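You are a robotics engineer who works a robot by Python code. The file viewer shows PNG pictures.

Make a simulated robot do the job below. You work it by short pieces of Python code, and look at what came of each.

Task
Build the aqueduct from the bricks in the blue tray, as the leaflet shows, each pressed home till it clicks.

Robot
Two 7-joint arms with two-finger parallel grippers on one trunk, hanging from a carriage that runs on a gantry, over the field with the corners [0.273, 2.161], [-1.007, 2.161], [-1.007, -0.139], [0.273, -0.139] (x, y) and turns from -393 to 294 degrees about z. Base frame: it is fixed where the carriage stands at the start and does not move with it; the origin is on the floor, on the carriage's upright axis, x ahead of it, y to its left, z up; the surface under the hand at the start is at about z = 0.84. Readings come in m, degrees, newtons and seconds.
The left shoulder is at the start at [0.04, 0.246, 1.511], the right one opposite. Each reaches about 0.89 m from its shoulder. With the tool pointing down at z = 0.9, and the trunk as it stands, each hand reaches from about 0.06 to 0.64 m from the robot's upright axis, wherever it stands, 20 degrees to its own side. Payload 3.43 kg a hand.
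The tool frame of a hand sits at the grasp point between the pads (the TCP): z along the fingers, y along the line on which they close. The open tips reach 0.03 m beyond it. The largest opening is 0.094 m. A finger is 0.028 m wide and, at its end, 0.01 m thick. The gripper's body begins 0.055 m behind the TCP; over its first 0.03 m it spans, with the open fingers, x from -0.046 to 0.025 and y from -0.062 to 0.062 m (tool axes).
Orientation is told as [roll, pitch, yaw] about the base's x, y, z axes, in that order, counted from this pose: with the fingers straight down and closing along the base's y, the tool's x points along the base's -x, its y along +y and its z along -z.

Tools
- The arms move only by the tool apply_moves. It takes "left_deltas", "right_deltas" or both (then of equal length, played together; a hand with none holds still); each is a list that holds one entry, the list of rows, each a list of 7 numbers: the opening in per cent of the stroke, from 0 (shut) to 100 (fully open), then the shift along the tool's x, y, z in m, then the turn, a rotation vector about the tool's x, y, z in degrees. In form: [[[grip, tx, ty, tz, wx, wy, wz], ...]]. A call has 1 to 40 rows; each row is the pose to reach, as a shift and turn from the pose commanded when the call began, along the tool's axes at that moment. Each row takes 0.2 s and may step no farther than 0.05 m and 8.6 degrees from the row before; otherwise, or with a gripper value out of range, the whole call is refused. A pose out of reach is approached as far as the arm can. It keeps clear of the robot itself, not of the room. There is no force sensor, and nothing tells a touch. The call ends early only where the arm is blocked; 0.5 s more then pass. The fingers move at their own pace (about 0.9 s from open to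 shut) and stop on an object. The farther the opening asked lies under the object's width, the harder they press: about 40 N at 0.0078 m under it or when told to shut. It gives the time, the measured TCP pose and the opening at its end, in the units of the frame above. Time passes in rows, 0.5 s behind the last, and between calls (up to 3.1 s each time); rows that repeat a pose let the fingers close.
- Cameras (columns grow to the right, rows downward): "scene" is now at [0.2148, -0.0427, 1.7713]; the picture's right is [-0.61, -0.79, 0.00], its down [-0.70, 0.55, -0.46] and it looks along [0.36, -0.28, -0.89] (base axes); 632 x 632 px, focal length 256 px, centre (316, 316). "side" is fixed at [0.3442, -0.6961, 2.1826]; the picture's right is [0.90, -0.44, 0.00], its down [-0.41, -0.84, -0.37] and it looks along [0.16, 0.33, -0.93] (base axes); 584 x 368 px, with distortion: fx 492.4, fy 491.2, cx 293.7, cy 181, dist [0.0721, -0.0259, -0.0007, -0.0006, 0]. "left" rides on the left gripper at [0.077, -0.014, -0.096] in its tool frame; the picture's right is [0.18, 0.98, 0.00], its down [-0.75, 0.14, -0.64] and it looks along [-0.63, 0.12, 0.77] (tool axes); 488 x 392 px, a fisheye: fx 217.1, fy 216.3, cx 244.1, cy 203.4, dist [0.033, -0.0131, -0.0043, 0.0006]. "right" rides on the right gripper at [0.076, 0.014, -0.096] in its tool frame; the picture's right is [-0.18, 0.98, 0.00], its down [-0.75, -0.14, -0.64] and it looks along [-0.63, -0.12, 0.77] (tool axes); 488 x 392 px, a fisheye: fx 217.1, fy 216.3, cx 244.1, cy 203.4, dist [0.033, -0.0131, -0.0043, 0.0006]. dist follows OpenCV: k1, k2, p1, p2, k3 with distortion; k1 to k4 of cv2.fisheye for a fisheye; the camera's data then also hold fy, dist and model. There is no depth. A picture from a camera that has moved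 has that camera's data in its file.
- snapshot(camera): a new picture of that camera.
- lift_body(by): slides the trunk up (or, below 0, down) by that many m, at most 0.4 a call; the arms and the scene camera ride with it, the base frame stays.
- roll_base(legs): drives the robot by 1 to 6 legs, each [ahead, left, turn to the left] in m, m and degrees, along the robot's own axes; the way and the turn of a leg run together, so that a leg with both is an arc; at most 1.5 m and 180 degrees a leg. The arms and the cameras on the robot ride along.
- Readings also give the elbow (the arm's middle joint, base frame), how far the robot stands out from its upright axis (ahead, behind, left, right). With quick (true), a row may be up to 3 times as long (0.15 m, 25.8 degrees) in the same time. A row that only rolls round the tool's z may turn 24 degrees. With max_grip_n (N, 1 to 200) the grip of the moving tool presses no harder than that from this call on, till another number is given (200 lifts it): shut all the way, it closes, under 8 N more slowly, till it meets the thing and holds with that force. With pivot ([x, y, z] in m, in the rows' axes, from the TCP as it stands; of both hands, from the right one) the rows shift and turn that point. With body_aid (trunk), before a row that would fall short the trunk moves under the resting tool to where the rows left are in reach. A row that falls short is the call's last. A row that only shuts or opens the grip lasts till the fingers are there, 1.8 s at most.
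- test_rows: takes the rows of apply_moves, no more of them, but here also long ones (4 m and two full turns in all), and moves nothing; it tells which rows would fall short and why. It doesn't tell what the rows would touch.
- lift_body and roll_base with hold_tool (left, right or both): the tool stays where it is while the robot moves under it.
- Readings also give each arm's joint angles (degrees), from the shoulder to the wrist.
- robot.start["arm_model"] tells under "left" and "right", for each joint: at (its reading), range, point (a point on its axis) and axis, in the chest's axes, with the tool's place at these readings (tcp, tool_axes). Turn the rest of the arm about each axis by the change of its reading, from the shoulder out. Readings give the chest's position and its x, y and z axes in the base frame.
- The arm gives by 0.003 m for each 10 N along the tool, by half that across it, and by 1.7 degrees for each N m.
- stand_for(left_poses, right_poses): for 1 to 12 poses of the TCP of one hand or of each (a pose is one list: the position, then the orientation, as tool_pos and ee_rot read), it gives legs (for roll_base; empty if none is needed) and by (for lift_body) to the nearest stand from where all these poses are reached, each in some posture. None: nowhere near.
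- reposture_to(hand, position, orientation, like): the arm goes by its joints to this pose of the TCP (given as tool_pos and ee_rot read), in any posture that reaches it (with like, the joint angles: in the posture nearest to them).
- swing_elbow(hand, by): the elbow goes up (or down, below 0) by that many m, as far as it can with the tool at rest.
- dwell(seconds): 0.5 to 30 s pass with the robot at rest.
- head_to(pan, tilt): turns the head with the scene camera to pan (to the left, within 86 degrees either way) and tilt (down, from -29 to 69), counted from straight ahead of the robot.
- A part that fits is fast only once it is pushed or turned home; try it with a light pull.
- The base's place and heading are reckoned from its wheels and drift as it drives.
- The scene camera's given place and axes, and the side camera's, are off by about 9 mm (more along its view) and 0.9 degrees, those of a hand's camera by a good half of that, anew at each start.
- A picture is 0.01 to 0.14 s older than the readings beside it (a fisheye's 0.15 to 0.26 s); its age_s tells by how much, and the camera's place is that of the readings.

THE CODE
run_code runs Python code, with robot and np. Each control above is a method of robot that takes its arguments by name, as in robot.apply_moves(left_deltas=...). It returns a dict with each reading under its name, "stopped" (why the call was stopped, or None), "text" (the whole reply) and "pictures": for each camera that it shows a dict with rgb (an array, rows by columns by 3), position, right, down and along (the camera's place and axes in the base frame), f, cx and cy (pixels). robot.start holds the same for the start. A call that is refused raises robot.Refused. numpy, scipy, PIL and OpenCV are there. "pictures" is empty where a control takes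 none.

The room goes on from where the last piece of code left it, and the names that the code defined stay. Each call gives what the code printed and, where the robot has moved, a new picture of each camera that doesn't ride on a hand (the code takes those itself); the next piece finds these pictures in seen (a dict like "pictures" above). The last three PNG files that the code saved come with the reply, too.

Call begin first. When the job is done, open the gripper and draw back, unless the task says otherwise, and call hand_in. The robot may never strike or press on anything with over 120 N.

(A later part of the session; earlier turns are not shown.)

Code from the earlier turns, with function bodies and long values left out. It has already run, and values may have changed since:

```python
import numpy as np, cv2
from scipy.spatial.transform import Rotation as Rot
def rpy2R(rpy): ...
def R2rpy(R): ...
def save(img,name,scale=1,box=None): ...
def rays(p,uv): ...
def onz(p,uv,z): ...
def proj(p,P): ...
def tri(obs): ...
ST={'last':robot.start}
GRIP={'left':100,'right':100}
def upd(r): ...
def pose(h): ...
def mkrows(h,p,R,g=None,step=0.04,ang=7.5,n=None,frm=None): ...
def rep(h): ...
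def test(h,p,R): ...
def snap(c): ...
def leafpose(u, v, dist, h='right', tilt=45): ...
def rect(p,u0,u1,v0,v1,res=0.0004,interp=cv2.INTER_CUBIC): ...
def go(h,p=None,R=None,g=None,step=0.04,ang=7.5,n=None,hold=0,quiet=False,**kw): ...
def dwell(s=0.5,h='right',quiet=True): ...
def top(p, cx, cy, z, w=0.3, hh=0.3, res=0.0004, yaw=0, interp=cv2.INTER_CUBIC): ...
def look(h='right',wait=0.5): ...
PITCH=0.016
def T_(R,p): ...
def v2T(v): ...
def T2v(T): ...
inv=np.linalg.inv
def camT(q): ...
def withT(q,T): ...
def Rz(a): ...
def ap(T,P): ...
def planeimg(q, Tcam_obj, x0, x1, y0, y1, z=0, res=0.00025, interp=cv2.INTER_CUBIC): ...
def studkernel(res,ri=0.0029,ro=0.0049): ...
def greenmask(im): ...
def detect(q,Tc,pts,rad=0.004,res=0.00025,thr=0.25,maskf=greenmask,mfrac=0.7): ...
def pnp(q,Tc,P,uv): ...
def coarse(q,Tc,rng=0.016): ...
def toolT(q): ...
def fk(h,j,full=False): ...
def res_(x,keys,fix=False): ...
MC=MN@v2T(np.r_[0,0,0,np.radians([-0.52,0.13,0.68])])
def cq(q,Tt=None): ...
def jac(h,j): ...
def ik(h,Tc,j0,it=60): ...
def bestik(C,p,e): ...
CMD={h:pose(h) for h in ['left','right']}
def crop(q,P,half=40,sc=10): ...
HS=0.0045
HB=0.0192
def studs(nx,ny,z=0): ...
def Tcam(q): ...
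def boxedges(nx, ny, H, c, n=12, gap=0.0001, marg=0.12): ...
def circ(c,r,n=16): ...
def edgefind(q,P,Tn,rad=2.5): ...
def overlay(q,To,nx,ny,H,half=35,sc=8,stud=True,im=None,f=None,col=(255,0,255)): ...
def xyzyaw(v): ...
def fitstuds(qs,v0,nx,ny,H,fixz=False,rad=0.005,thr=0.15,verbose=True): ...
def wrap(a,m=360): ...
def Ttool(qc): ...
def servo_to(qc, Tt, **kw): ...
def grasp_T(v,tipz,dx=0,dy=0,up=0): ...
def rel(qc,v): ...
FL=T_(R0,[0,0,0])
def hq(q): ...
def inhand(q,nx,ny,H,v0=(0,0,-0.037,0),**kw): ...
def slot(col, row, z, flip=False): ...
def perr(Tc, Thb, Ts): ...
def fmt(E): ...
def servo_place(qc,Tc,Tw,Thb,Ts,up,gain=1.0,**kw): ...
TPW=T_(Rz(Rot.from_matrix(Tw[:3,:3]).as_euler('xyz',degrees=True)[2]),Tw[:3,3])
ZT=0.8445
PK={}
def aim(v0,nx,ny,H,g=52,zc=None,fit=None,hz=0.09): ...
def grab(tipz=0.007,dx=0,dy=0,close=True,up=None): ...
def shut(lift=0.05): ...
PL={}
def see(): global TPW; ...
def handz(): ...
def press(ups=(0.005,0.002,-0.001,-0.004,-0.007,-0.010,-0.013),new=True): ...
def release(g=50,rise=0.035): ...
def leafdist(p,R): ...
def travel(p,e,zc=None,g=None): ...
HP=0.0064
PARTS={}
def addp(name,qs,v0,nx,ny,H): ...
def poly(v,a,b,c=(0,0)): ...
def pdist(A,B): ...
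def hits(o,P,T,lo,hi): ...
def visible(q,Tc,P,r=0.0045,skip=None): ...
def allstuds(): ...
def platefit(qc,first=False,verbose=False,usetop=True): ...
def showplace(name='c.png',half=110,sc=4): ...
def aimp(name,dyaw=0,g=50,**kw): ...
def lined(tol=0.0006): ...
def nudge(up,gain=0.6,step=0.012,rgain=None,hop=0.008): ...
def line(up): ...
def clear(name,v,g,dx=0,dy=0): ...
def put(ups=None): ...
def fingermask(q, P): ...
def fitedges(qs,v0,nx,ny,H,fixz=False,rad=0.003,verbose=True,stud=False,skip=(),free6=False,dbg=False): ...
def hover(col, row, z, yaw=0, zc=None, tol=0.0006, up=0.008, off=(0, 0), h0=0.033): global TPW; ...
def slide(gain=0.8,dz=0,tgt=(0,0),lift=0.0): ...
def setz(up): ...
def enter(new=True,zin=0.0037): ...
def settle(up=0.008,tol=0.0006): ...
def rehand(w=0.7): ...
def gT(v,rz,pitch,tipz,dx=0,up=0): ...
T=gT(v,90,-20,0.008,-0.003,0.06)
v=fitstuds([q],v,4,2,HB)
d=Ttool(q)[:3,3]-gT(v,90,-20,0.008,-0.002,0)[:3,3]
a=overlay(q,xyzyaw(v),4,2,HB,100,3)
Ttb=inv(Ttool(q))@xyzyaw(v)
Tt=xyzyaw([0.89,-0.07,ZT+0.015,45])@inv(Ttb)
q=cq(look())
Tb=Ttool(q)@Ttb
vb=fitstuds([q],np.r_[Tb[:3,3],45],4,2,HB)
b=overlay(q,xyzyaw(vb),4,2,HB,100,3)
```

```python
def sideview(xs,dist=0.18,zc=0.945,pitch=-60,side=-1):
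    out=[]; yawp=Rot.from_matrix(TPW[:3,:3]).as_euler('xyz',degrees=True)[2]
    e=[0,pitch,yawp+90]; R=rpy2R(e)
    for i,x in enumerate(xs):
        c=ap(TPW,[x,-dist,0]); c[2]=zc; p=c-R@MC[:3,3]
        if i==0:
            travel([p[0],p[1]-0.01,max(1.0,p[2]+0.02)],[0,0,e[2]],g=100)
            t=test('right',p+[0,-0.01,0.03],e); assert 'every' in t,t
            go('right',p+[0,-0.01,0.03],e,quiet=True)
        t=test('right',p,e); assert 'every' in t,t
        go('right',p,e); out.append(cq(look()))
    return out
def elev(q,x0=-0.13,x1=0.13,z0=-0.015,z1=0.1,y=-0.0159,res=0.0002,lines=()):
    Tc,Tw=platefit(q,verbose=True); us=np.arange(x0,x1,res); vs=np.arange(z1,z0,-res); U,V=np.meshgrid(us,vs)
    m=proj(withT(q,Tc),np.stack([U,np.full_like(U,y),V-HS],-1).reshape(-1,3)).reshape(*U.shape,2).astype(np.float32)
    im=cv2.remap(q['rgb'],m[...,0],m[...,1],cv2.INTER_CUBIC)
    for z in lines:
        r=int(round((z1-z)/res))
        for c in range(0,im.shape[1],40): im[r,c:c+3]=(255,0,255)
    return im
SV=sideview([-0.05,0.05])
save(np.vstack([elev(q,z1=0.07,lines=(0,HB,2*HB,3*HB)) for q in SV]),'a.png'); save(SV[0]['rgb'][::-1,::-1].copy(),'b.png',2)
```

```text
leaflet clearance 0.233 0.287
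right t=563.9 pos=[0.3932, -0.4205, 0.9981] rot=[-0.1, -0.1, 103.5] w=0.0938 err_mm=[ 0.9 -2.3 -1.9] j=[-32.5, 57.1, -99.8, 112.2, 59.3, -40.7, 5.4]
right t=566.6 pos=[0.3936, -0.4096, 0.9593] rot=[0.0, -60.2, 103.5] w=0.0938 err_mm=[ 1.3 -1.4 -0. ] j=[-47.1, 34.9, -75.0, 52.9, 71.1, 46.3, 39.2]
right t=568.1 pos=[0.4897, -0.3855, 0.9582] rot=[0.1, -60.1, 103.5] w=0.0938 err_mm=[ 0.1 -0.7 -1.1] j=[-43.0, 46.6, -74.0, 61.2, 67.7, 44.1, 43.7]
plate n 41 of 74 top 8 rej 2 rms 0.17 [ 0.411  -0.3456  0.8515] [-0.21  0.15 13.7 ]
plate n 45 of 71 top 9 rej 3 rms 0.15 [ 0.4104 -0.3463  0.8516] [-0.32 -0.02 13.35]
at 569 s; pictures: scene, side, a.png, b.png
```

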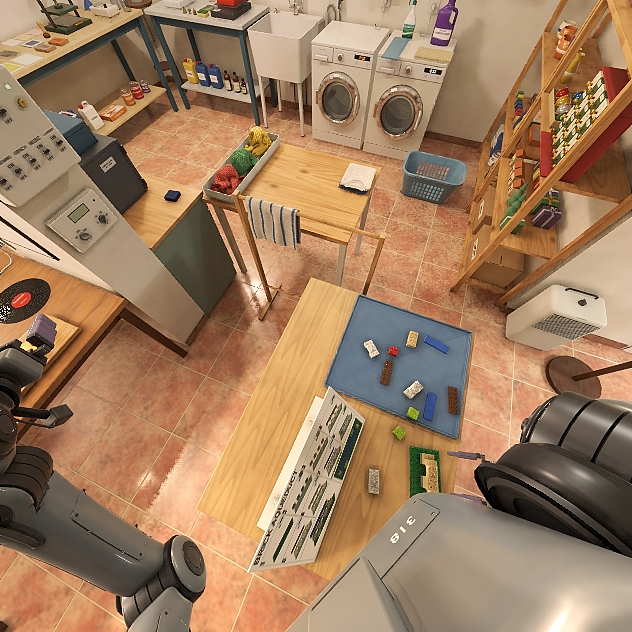

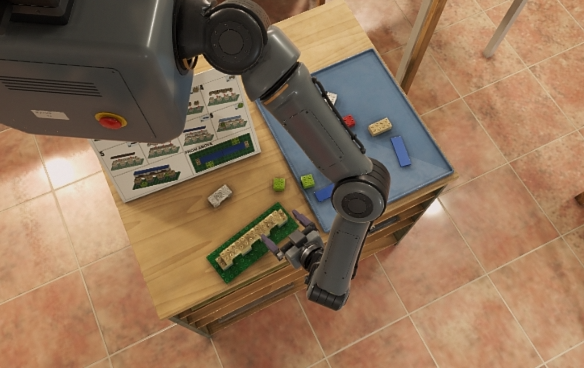

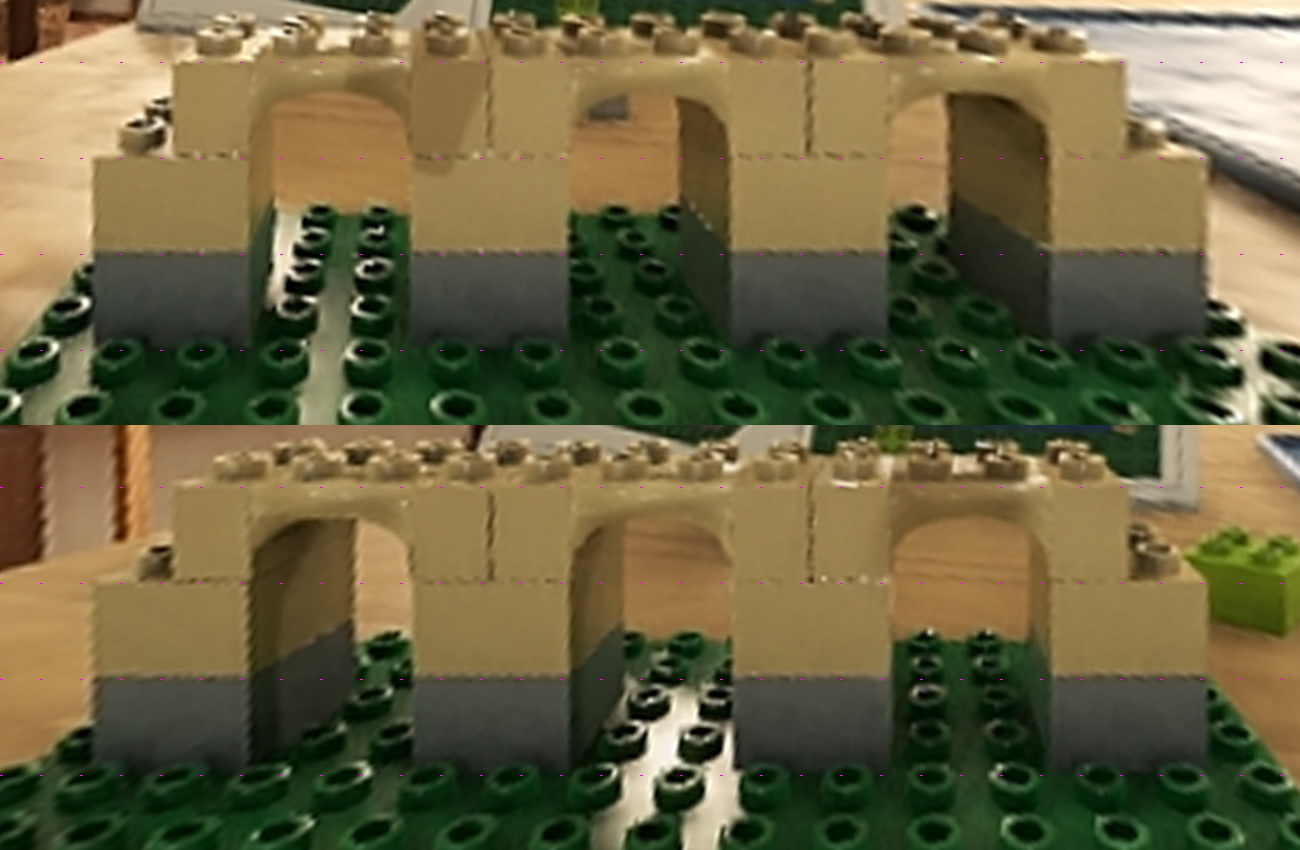

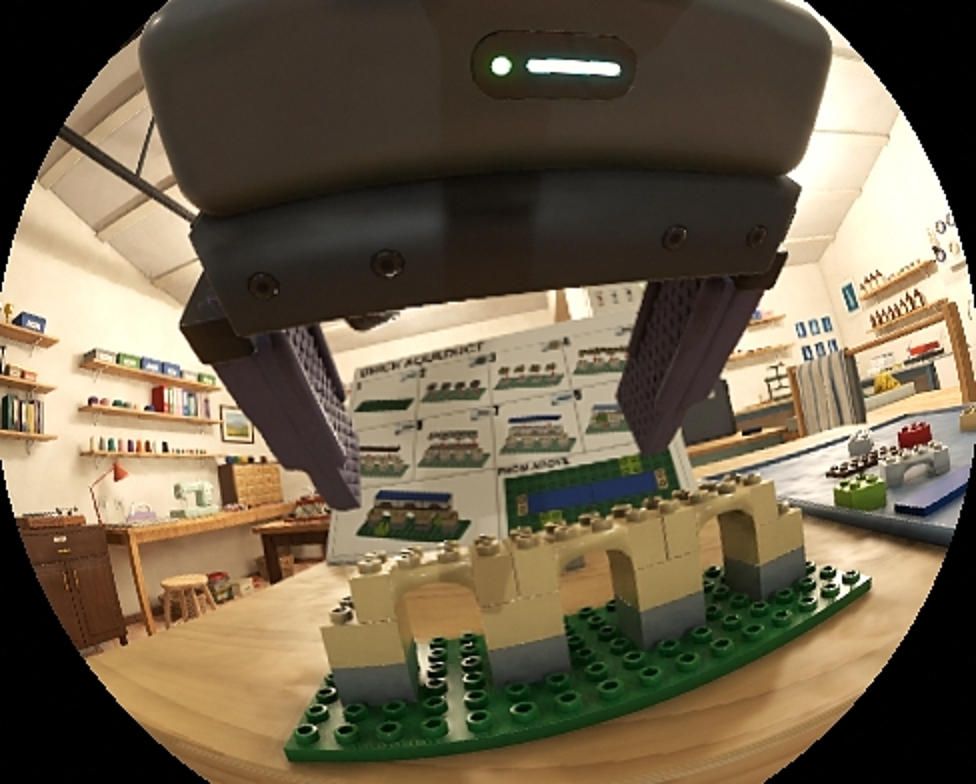

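```python
def unside():
    p,R=CMD['right']; e=R2rpy(R); go('right',p+[0,-0.01,0.05],quiet=True); go('right',p+[0,-0.01,0.07],[0,0,e[2]],quiet=True)
unside()
v=PARTS['brownB'][0].copy(); v[2]=ZT
travel([v[0],v[1]-0.02,0.915],[0,-35,92],zc=0.99,g=100)
q=cq(look()); v=fitstuds([q],v,6,2,HP,rad=0.006)
im,f=crop(q,ap(xyzyaw(v),[0,0,0.004]),80,7)
T=xyzyaw(v)
for z,col in [(HP,(255,0,255)),(0,(255,255,0)),(-0.0032,(0,255,255))]:
    for p in f(proj(q,ap(T,[[x,-0.0159,z] for x in np.linspace(-0.0479,0.0479,13)]))): cv2.circle(im,(int(p[0]),int(p[1])),2,col,-1)
save(im,'a.png')
```

```text
leaflet clearance 0.143 0.138
right t=574.8 pos=[0.7383, -0.1512, 0.9139] rot=[-0.1, -35.2, 92.2] w=0.0938 err_mm=[ 1.3 -0.1 -1.1] j=[-13.1, 69.0, -62.1, 88.0, 13.2, 4.3, 48.5]
fit [ 0.7383 -0.1305  0.8451  2.3362] n [12] rms 0.06
at 575 s; pictures: scene, side, a.png
```

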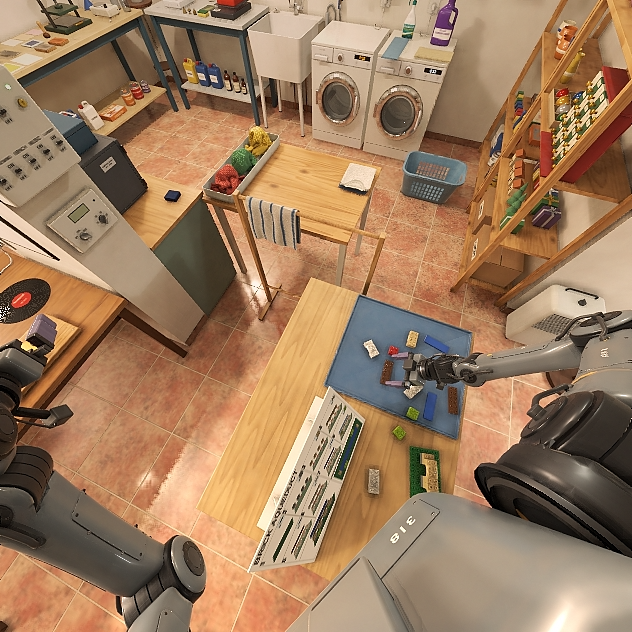

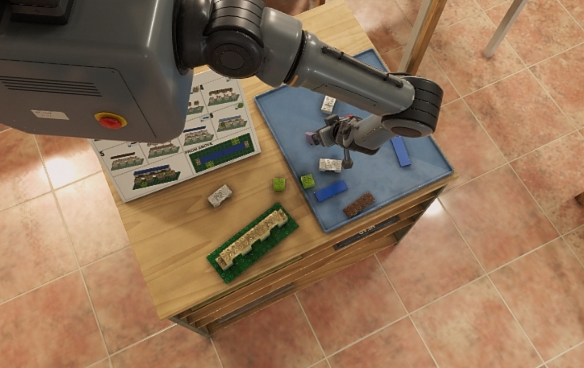

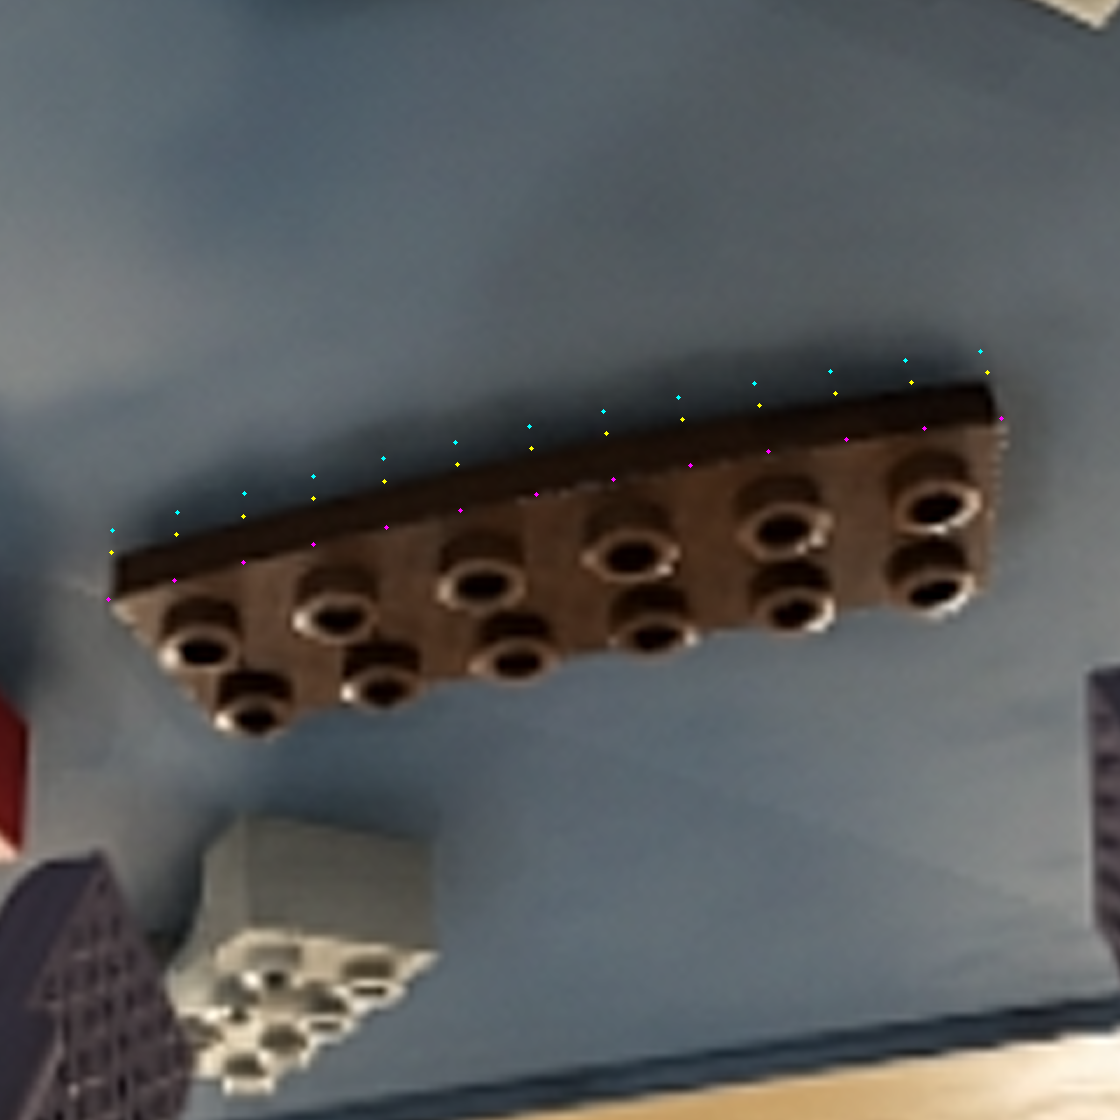

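```python
PARTS['brownB']=(v.copy(),6,2,HP)
go('right',CMD['right'][0]+[0,0,0.04],[0,0,92],quiet=True)
aimp('brownB',0,48)
grab(tipz=0.003,close=False)
p0=CMD['right'][0].copy(); v=PK['v']
for dz in (-0.002,-0.004,-0.006):
    go('right',p0+[0,0,dz],quiet=True); q=cq(look()); v=fitstuds([q],v,6,2,HP,verbose=False); print(dz,rel(q,v),q['tp'])
go('right',p0,quiet=True); q=cq(look()); v=fitstuds([q],v,6,2,HP,verbose=False); print(0,rel(q,v),q['tp'])
```

```text
leaflet clearance 0.105 0.097
right t=580.8 pos=[0.738, -0.1306, 0.9341] rot=[0.0, -0.1, 2.5] w=0.0446 err_mm=[-0.3 -0.1 -0.4] j=[-2.9, 64.1, -45.2, 96.2, -43.9, -30.6, 150.5]
fit [ 0.7367 -0.1311  0.8445  1.9095] n [12] rms 0.08
fit [ 0.7367 -0.1311  0.8443  1.9155] n [12] rms 0.07
clear {}
fit [ 0.738  -0.1309  0.8445  1.8352] n [12] rms 0.09
hover (array([ 0.3,  0.1, 46.8]), array([-0.05, -0.05,  0.16]))
fit [ 0.737  -0.1305  0.8448  1.8652] n [12] rms 0.13
down (array([ 0.6, -0.3, 33.3]), array([ 0.25,  0.04, -0.15]))
-0.002 (array([ 0.6,  0.3, 31.1]), array([ 0.24,  0.04, -0.22])) [ 0.7383 -0.1304  0.8752]
-0.004 (array([ 0.9,  0. , 29.3]), array([ 0.11,  0.02, -0.19])) [ 0.7376 -0.1299  0.8743]
-0.006 (array([ 0.9,  0.1, 29.3]), array([-0.  , -0.03, -0.17])) [ 0.7376 -0.1299  0.8742]
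0 (array([ 0.3, -0.2, 32.3]), array([ 0.25, -0.05, -0.17])) [ 0.7376 -0.1307  0.877 ]
at 588 s; pictures: scene, side, a.png, b.png
```

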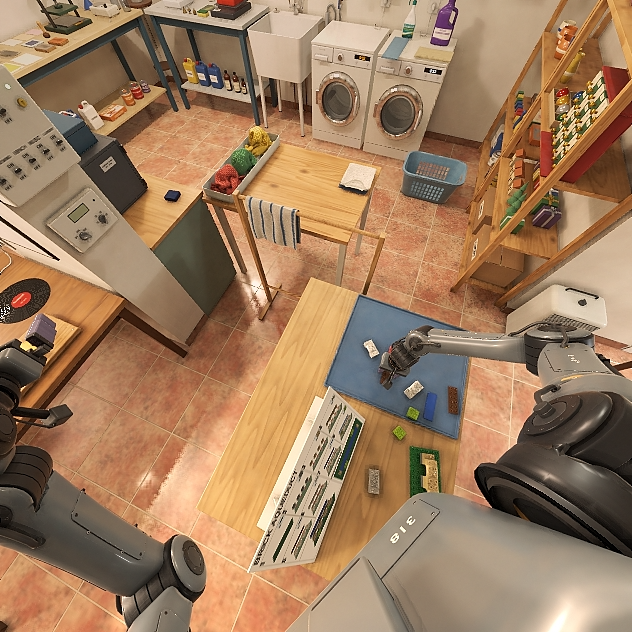

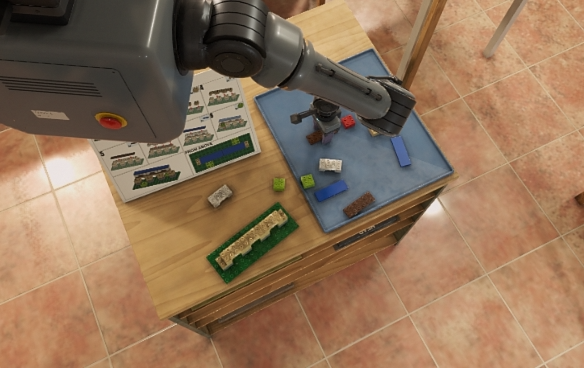

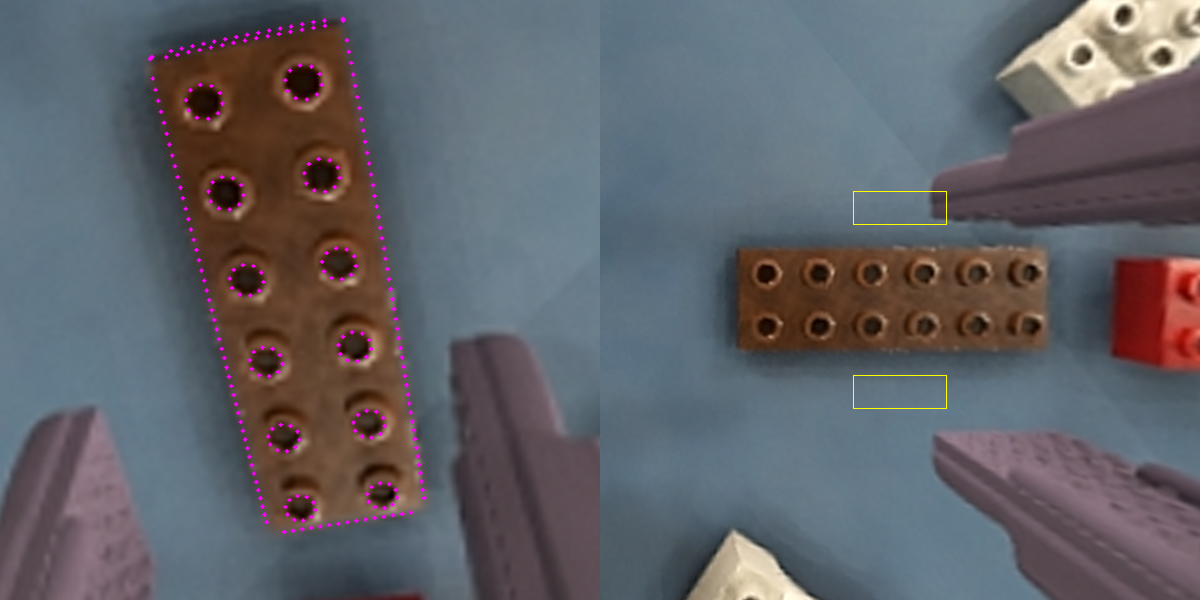

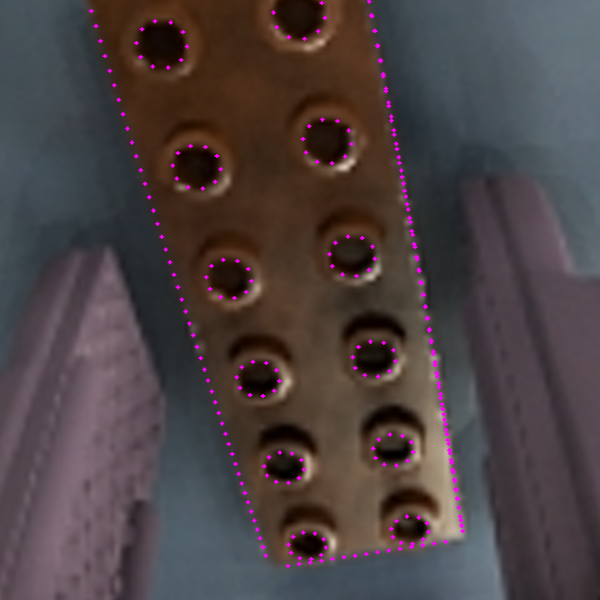

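```python
def setheight(zt,tol=0.00045):
    nx,ny,H,fit=[PK[k] for k in('nx','ny','H','fit')]; v=PK['v']
    for i in range(5):
        q=cq(look()); v=fit([q],v,nx,ny,H,verbose=False); r=rel(q,v); print(r); d=zt-r[0][2]/1000
        if abs(d)<tol: break
        go('right',CMD['right'][0]+[0,0,d*0.7],quiet=True)
    PK.update(q=q,v=v,pre=FL@inv(Ttool(q))@xyzyaw(v),im=overlay(q,xyzyaw(v),nx,ny,H,100,3,stud=fit is fitstuds))
def hand6(q):
    nx,ny,H=PK['nx'],PK['ny'],PK['H']; SP=studs(nx,ny,H+HS); qh=hq(q); Tc=inv(PK['Thb'])@Tcam(qh)
    ok=fingermask(withT(q,Tc),SP+[0,0.004,0])&fingermask(withT(q,Tc),SP-[0,0.004,0]); SP=SP[ok]
    for it in range(2):
        d=detect(q,Tc,SP,rad=0.003,maskf=None,thr=0.15); Tc,e=pnp(q,Tc,SP[d[:,0].astype(int)],d[:,1:3])
    T=Tcam(qh)@inv(Tc); print('hand6',fmt(T),len(d),np.round(np.sqrt((e**2).mean()),2)); return T
setheight(0.0305); shut(); del PARTS['brownB']
hand6(PK['hq'])
hover(10.5,2.5,3*HB,yaw=0,zc=0.985,h0=0.025); hand6(PL['q'])
```

```text
(array([ 0.4, -0.3, 32.3]), array([ 0.25, -0.05, -0.18]))
(array([ 0.5, -0.2, 31.2]), array([ 0.24, -0.06, -0.19]))
(array([ 0.4, -0.3, 31.2]), array([ 0.24, -0.06, -0.21]))
(array([ 0.5, -0.3, 30. ]), array([ 0.26, -0.09, -0.19]))
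(array([ 0.5, -0.3, 30. ]), array([ 0.26, -0.08, -0.21]))
width 0.0306
fit [-0.0001 -0.0001 -0.0312 -0.7197] n [12] rms 0.15
fit [-0.0007  0.     -0.03   -0.7429] n [12] rms 0.29
pre xyz_mm=[ -0.54   0.19 -30.02] rpy=[-0.26  0.09  0.21] w 0.0306
hand6 xyz_mm=[  0.21  -0.18 -31.6 ] rpy=[-0.02 -0.56 -0.67] 9 0.1
leaflet clearance 0.105 0.185
right t=599.7 pos=[0.4583, -0.3349, 0.9591] rot=[0.1, 0.1, 14.0] w=0.0306 err_mm=[ 0.3 -2.  -0.4] j=[-38.0, 61.5, -70.6, 116.3, 30.1, -45.7, 103.3]
plate n 30 of 30 top 7 rej 0 rms 0.11 [ 0.4096 -0.345   0.8512] [ 0.01  0.12 13.37]
xyz_mm=[ 0.57 -1.84 24.99] rpy=[ 0.16 -0.01  0.28]
xyz_mm=[-0.44 -0.9   9.01] rpy=[ 0.1  -0.02 -0.21]
xyz_mm=[-1.33  0.05  7.37] rpy=[ 0.12 -0.01 -0.23] 29
xyz_mm=[0.7  0.09 8.89] rpy=[ 0.1  -0.04 -0.19] 32
xyz_mm=[0.66 0.03 6.46] rpy=[ 0.11 -0.05 -0.16] 32
xyz_mm=[0.51 0.42 8.64] rpy=[ 0.11 -0.03 -0.19] 32
final xyz_mm=[0.51 0.42 8.64] rpy=[ 0.11 -0.03 -0.19]
hand6 xyz_mm=[ -0.04  -0.23 -31.47] rpy=[ 0.07 -0.13 -0.38] 9 0.1
at 609 s; pictures: scene, side, b.png, c.png
```

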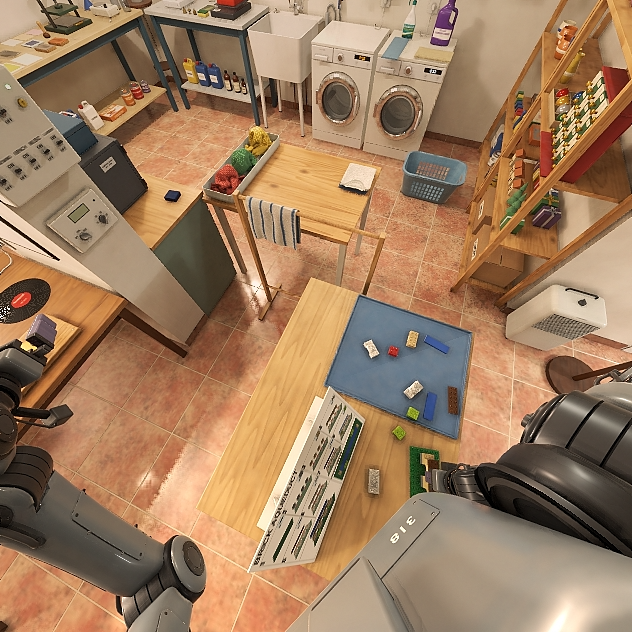

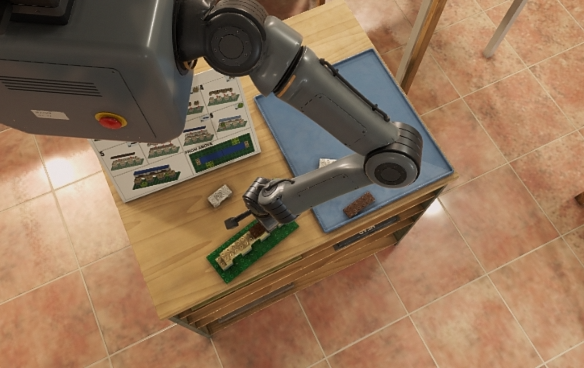

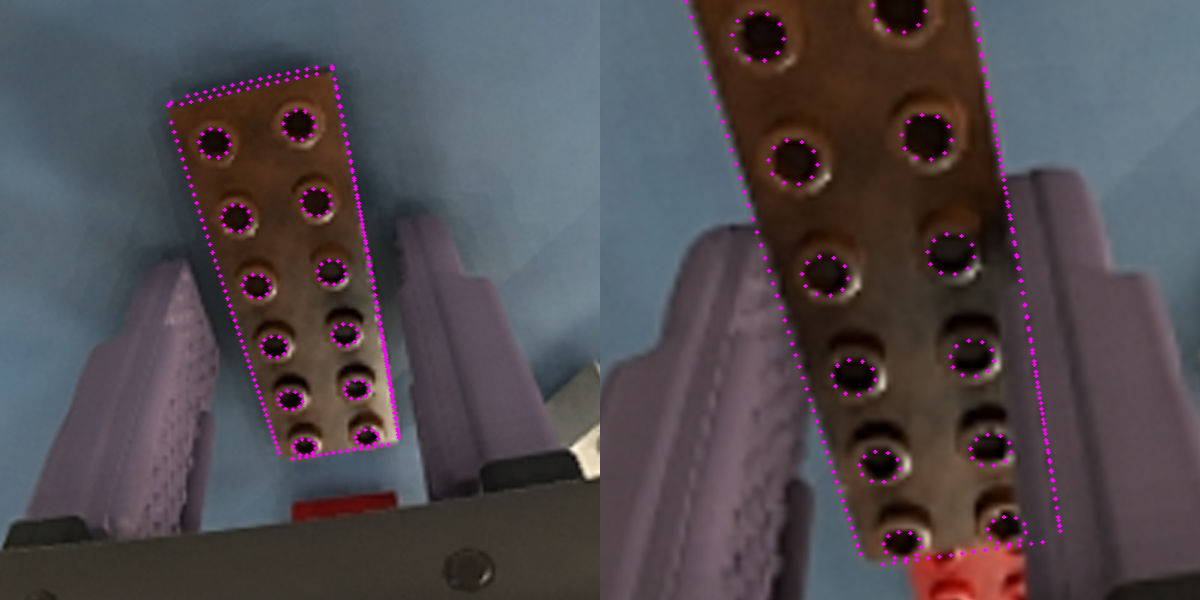

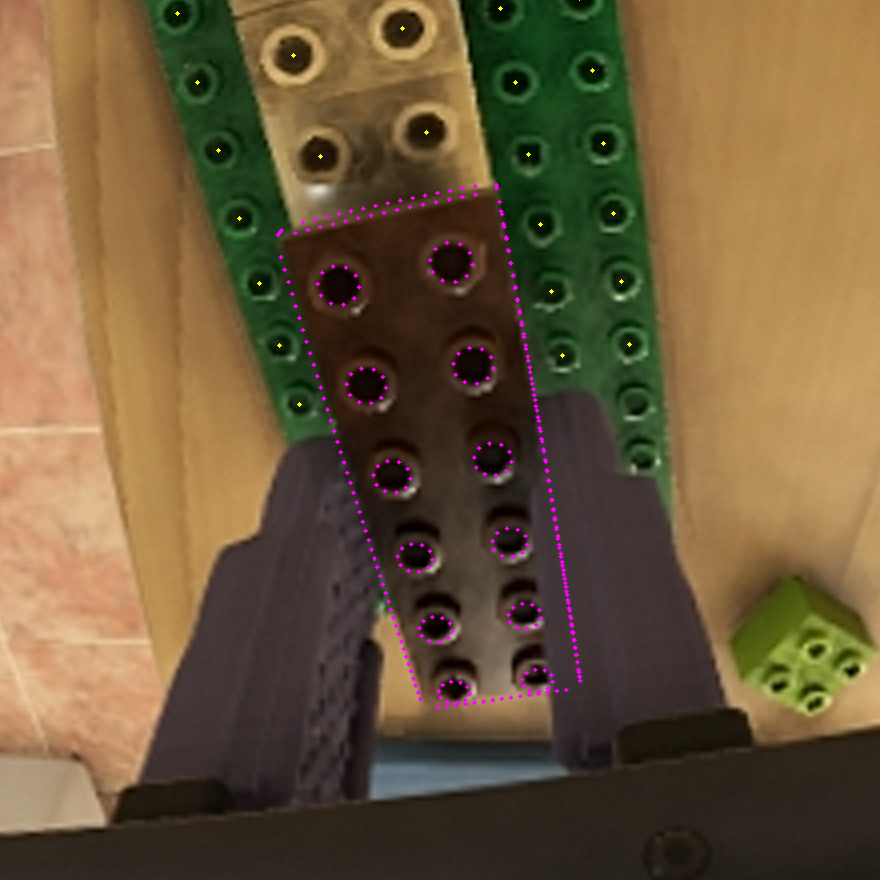

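```python
PK['Thb']=xyzyaw([-0.00005,-0.0002,-0.0314,-0.38]); PL['E']=perr(PL['Tc'],PK['Thb'],PL['Ts']); print(fmt(PL['E']))
ok=enter(); print(ok)
if ok: press((-0.001,-0.004,-0.007),new=False); hand6(PL['q']); showplace()
```

```text
xyz_mm=[1.1  0.3  7.26] rpy=[ 0.11 -0.03 -0.2 ]
cmd   3.2 F~   3N xyz_mm=[ 1.03 -0.07  4.2 ] rpy=[ 0.08 -0.1  -0.2 ]
cmd   3.2 F~   3N xyz_mm=[0.69 0.62 4.2 ] rpy=[-0.02  0.07 -0.23]
cmd   3.2 F~   3N xyz_mm=[-0.41  0.67  4.23] rpy=[ 0.06 -0.04 -0.2 ]
cmd   3.2 F~   1N xyz_mm=[-0.    0.02  3.63] rpy=[ 0.11 -0.07  0.04]
cmd   1.0 F~   8N xyz_mm=[-0.03  0.01  3.43] rpy=[ 0.09 -0.09  0.02]
cmd   3.2 F~   1N xyz_mm=[-0.02  0.    3.43] rpy=[ 0.09 -0.09 -0.  ]
cmd   3.2 F~   1N xyz_mm=[-0.02  0.    3.46] rpy=[ 0.1  -0.08 -0.01]
cmd   1.0 F~   8N xyz_mm=[-0.01 -0.    3.49] rpy=[ 0.17 -0.07 -0.02]
cmd   3.2 F~   1N xyz_mm=[-0.02 -0.    3.49] rpy=[ 0.11 -0.04 -0.03]
cmd   3.2 F~   1N xyz_mm=[-0.02 -0.    3.48] rpy=[ 0.11 -0.04 -0.04]
cmd   1.0 F~   8N xyz_mm=[-0.03  0.02  3.43] rpy=[ 0.1  -0.09 -0.04]
cmd   3.2 F~   1N xyz_mm=[-0.02  0.    3.45] rpy=[ 0.17 -0.13 -0.05]
cmd   3.2 F~   1N xyz_mm=[-0.02  0.    3.45] rpy=[ 0.14 -0.09 -0.06]
cmd   1.0 F~   8N xyz_mm=[-0.01  0.04  3.42] rpy=[ 0.05 -0.08 -0.04]
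cmd   3.2 F~   1N xyz_mm=[-0.02  0.    3.42] rpy=[ 0.07 -0.08 -0.07]
cmd   3.2 F~   1N xyz_mm=[-0.01  0.01  3.45] rpy=[ 0.09 -0.09 -0.06]
cmd   1.0 F~   8N xyz_mm=[-0.01  0.01  3.39] rpy=[ 0.07 -0.07 -0.07]
cmd   3.2 F~   1N xyz_mm=[-0.    0.01  3.39] rpy=[ 0.1  -0.07 -0.07]
False
at 631 s; pictures: scene, side
```

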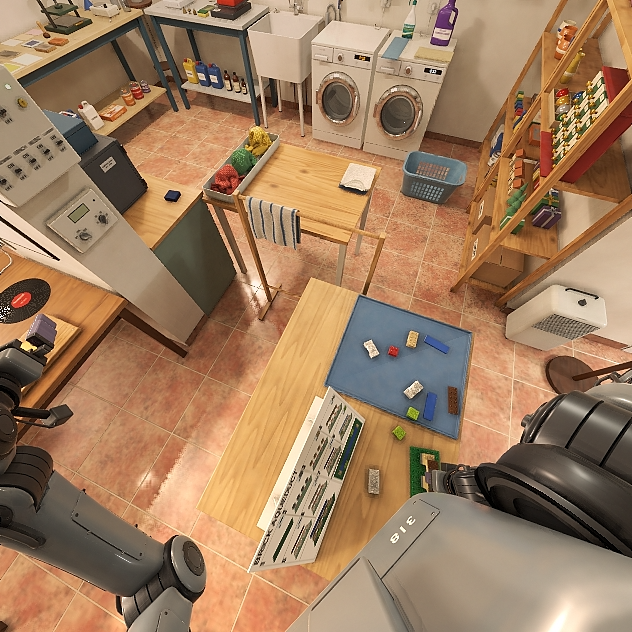

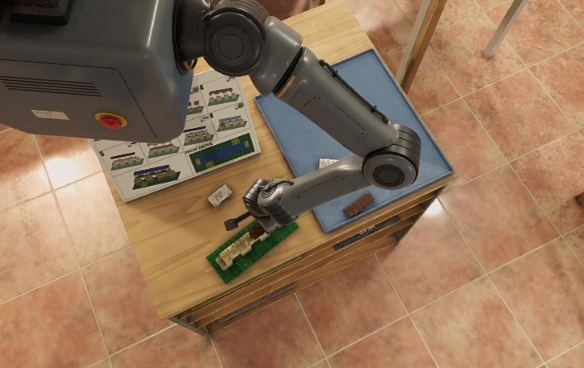

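```python
press((-0.001,-0.003,-0.005,-0.007),new=False); hand6(PL['q']); showplace()
```

```text
cmd  -1.0 F~  14N xyz_mm=[-0.01  0.02  3.33] rpy=[ 0.12 -0.08 -0.07] hand [ -0.08  -0.22 -31.46  -0.27]
cmd  -3.0 F~  20N xyz_mm=[-0.02  0.02  3.06] rpy=[ 0.17 -0.09 -0.07] hand [ -0.09  -0.21 -31.45  -0.27]
cmd  -5.0 F~  27N xyz_mm=[-0.    0.03  2.95] rpy=[ 0.2  -0.08 -0.07] hand [ -0.09  -0.22 -31.44  -0.27]
cmd  -7.0 F~  26N xyz_mm=[-0.02  0.02  0.87] rpy=[ 0.22 -0.02 -0.1 ] hand [ -0.11  -0.22 -31.35  -0.25]
hand6 xyz_mm=[  0.12  -0.27 -31.61] rpy=[ 0.03 -0.37 -0.23] 9 0.11
at 635 s; pictures: scene, side, c.png
```

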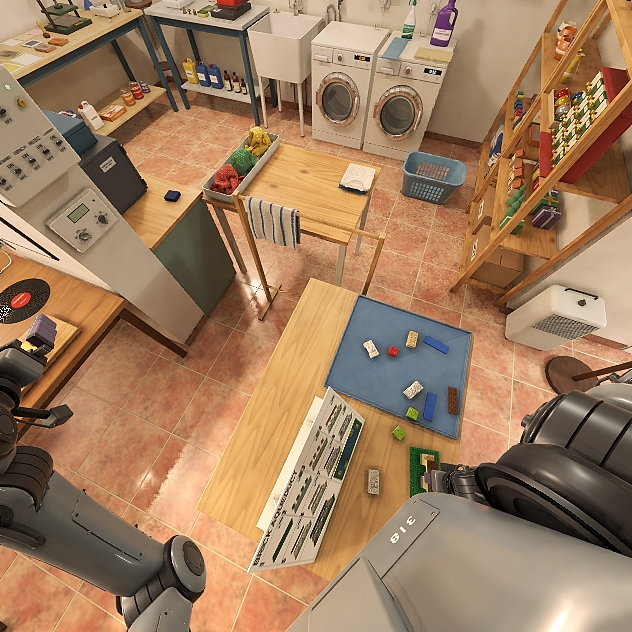

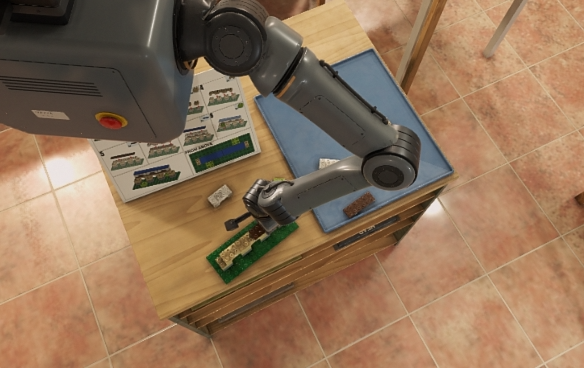

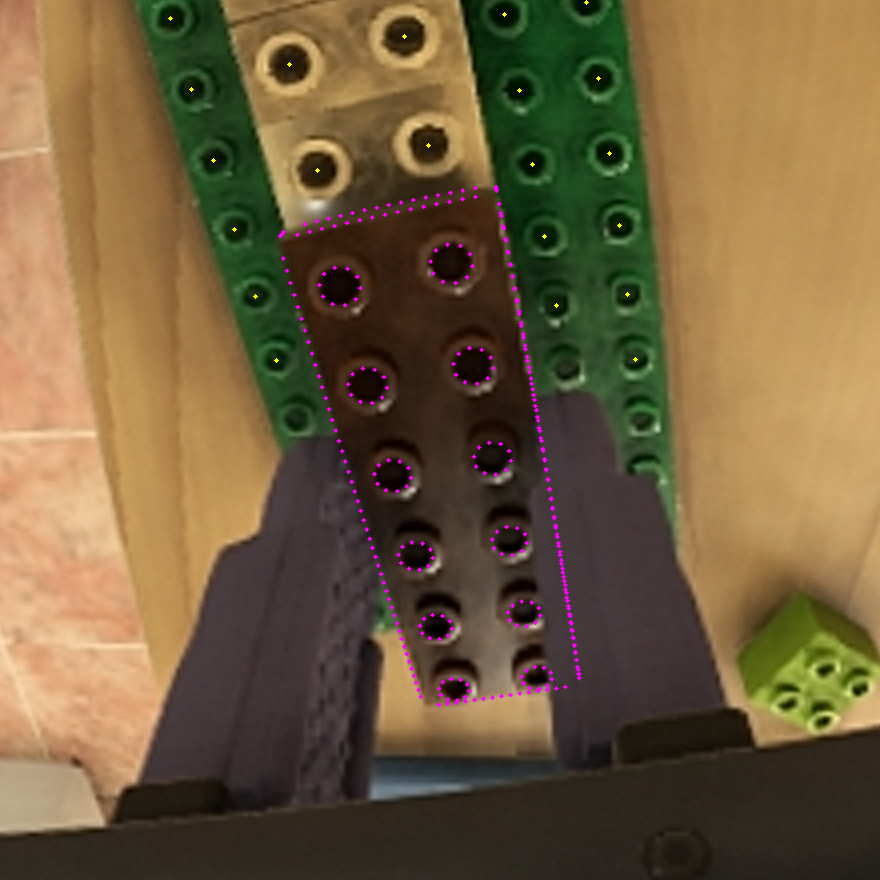

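```python
press((-0.0085,-0.010,-0.0115),new=False); hand6(PL['q'])
```

```text
cmd  -8.5 F~  31N xyz_mm=[-0.03  0.01  0.84] rpy=[ 0.21 -0.01 -0.11] hand [ -0.11  -0.21 -31.33  -0.27]
cmd -10.0 F~  33N xyz_mm=[-0.08 -0.02 -0.14] rpy=[ 0.21 -0.   -0.16] hand [ -0.16  -0.22 -31.03  -0.3 ]
cmd -11.5 F~  37N xyz_mm=[-0.12 -0.   -0.34] rpy=[ 0.21 -0.01 -0.19] hand [ -0.12  -0.2  -30.81  -0.32]
hand6 xyz_mm=[  0.19  -0.34 -31.26] rpy=[-0.43 -0.39 -0.25] 9 0.08
at 638 s; pictures: scene, side
```

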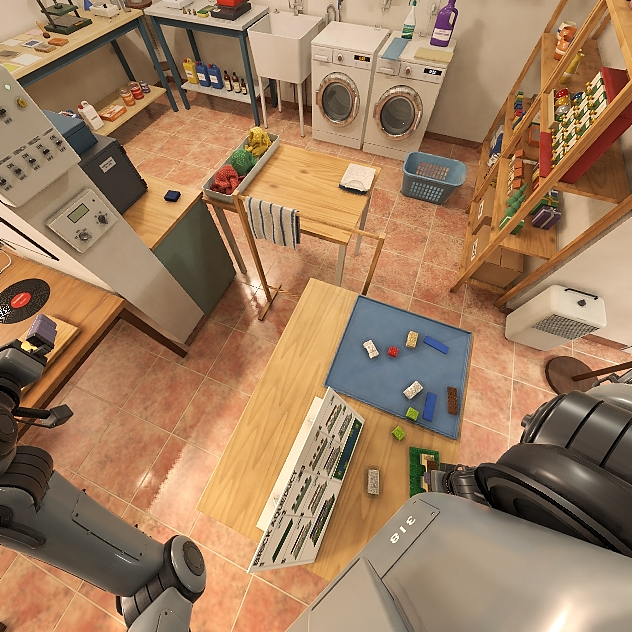

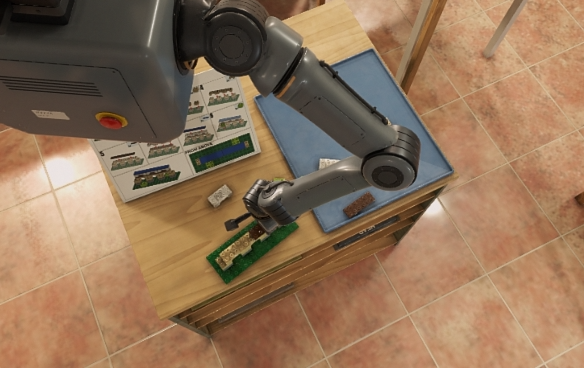

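```python
release()
TIP=0.0293
def tipE():
    q=look(); qc=cq(q); Tc,Tw=platefit(qc); Th=Tc@inv(FL@MC); PL.update(q=q,qc=qc,Tc=Tc,Tw=Tw)
    return ap(Th,[0,0,-TIP])+[0,0,HS]
def thumb(col,row,ztop,yaw=0,forces=(25,45,60),zc=None,pitch=0):
    # ztop: height over the plate's top face of the surface that is pressed
    P=np.array([(col-7.5)*PITCH,(row-2.5)*PITCH,ztop]); yp=Rot.from_matrix(TPW[:3,:3]).as_euler('xyz',degrees=True)[2]
    pw=ap(TPW,P+[0,0,-HS+TIP+0.014])
    if GRIP['right']!=0:
        assert CMD['right'][0][2]>pw[2]-0.003
        go('right',g=0,hold=3,quiet=True)
    travel(pw,[0,0,yp+yaw],zc=zc or pw[2])
    t=tipE(); d=TPW[:3,:3]@(P+[0,0,0.005]-t); go('right',CMD['right'][0]+d,step=0.005,quiet=True)
    t=tipE(); p0=CMD['right'][0].copy(); z0=t[2]-P[2]; print('tip at',np.round((t-P)*1000,2))
    for F in (8,)+tuple(forces):
        go('right',p0+[0,0,-z0-F*0.0003],step=0.002,quiet=True,hold=1) if F*0.0003<0.014 else pushto(p0+[0,0,-z0-F*0.0003])
        t=tipE(); print('F~',round((t[2]-P[2])/0.0003+F),'tip',np.round((t-P)*1000,2))
    pushto(p0+[0,0,0.009],0.004)
def pushto(p,step=0.002):
    R=CMD['right'][1]; rows=mkrows('right',p,R,step=step); r=upd(robot.apply_moves(right_deltas=[rows+[rows[-1]]])); CMD['right']=(p,R)
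    if r['stopped'] or 'short' in r['text']: print('!!!',r['stopped'],r['text']); raise RuntimeError('push stopped')
thumb(10.5,2.5,3*HB+HP+HS,0,(25,45,55))
```

```text
plate n 38 of 51 top 8 rej 8 rms 0.12 [ 0.4097 -0.3446  0.8518] [-0.05  0.18 13.39]
fit [-0.0003  0.0002  0.0007  0.1384] n [12] rms 0.12
fit [0.     0.0001 0.     0.1418] n [12] rms 0.16
leaflet clearance 0.186 0.186
right t=644.8 pos=[0.4582, -0.3367, 0.9587] rot=[0.1, 0.0, 13.7] w=0.0 err_mm=[ 1.9 -2.8 -0. ] j=[-37.4, 61.2, -71.5, 115.7, 30.3, -45.5, 103.9]
tip at [-0.56  0.25  4.44]
F~ 8 tip [-0.35  0.73 -0.06]
F~ 25 tip [-0.35  0.73 -0.1 ]
F~ 44 tip [-0.34  0.72 -0.23]
F~ 54 tip [-0.35  0.72 -0.21]
at 654 s; pictures: scene, side, d.png
```

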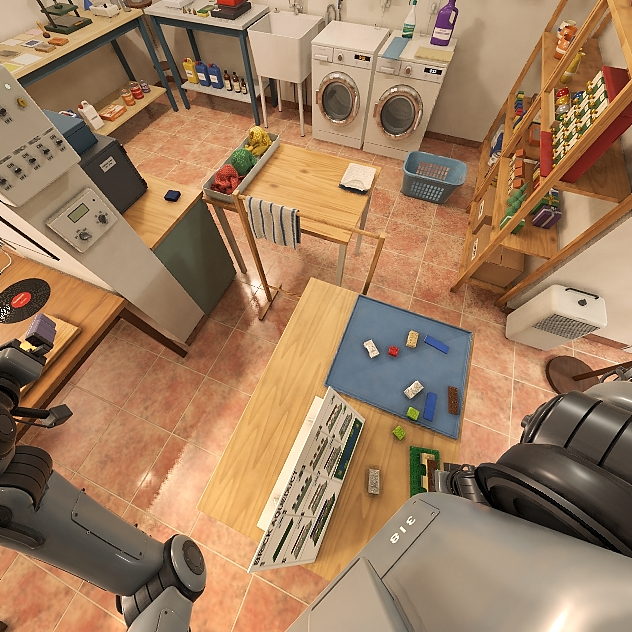

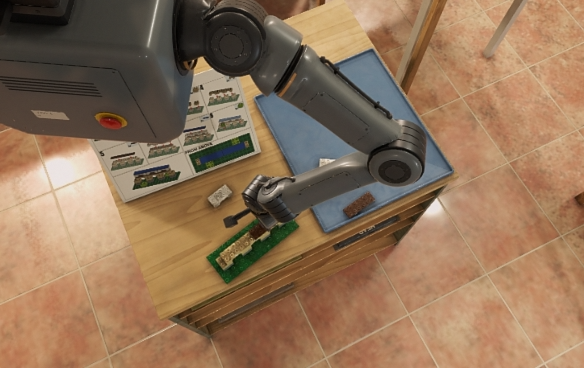

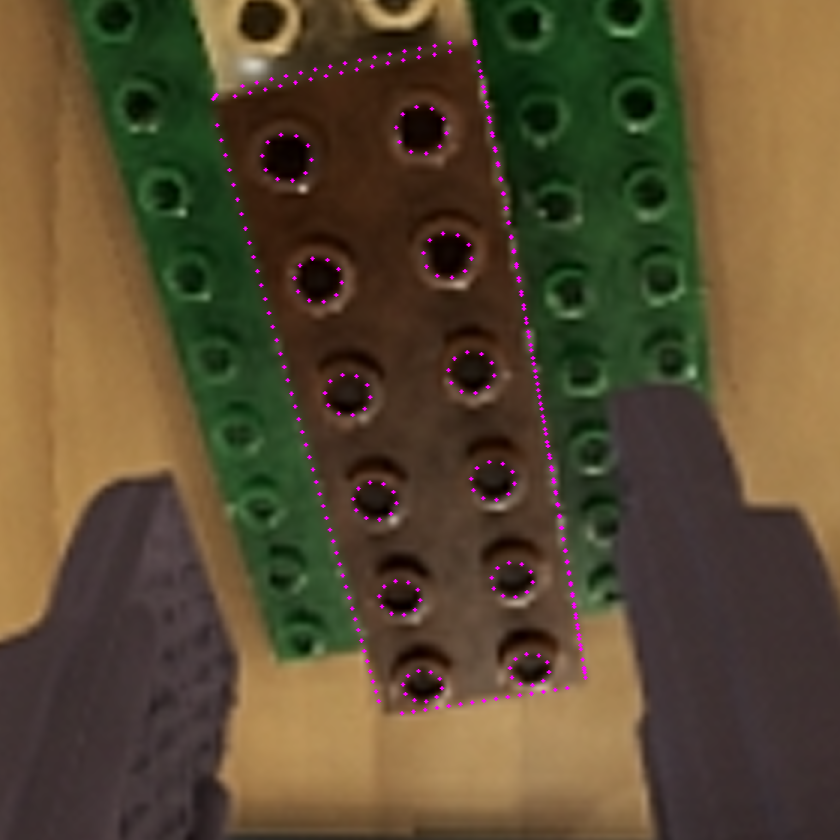

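```python
aimp('brownA',0,41,zc=0.985)
v=PK['v']
for dx in (0,0.02,0.034): print(dx,clear('brownA',v,40,dx))
q=PK['q']; b=top(q,v[0],v[1],0.853,0.16,0.1,0.00015,yaw=v[3]); w=0.4*0.0944
for s in(-1,1): cv2.rectangle(b,(int((0.08+0.034-0.014)/0.00015),int((0.05+s*w/2)/0.00015)),(int((0.08+0.034+0.014)/0.00015),int((0.05+s*(w/2+0.01))/0.00015)),(255,255,0),1)
save(b,'b.png')
```

```text
leaflet clearance 0.196 0.271
right t=657.8 pos=[0.7293, -0.3806, 0.933] rot=[0.2, -0.2, 10.0] w=0.0389 err_mm=[ 1.  -1.9 -1.5] j=[-31.0, 82.7, -58.8, 96.0, 0.2, -12.2, 135.8]
fit [ 0.7283 -0.3798  0.8445  9.8057] n [12] rms 0.1
fit [ 0.7284 -0.3798  0.8443  9.8098] n [12] rms 0.09
clear {'rim-1': -4.6}
0 {'rim-1': -4.2}
0.02 {'rim-1': -0.8}
0.034 {'rim-1': 1.6}
at 658 s; pictures: scene, side, a.png, b.png
```

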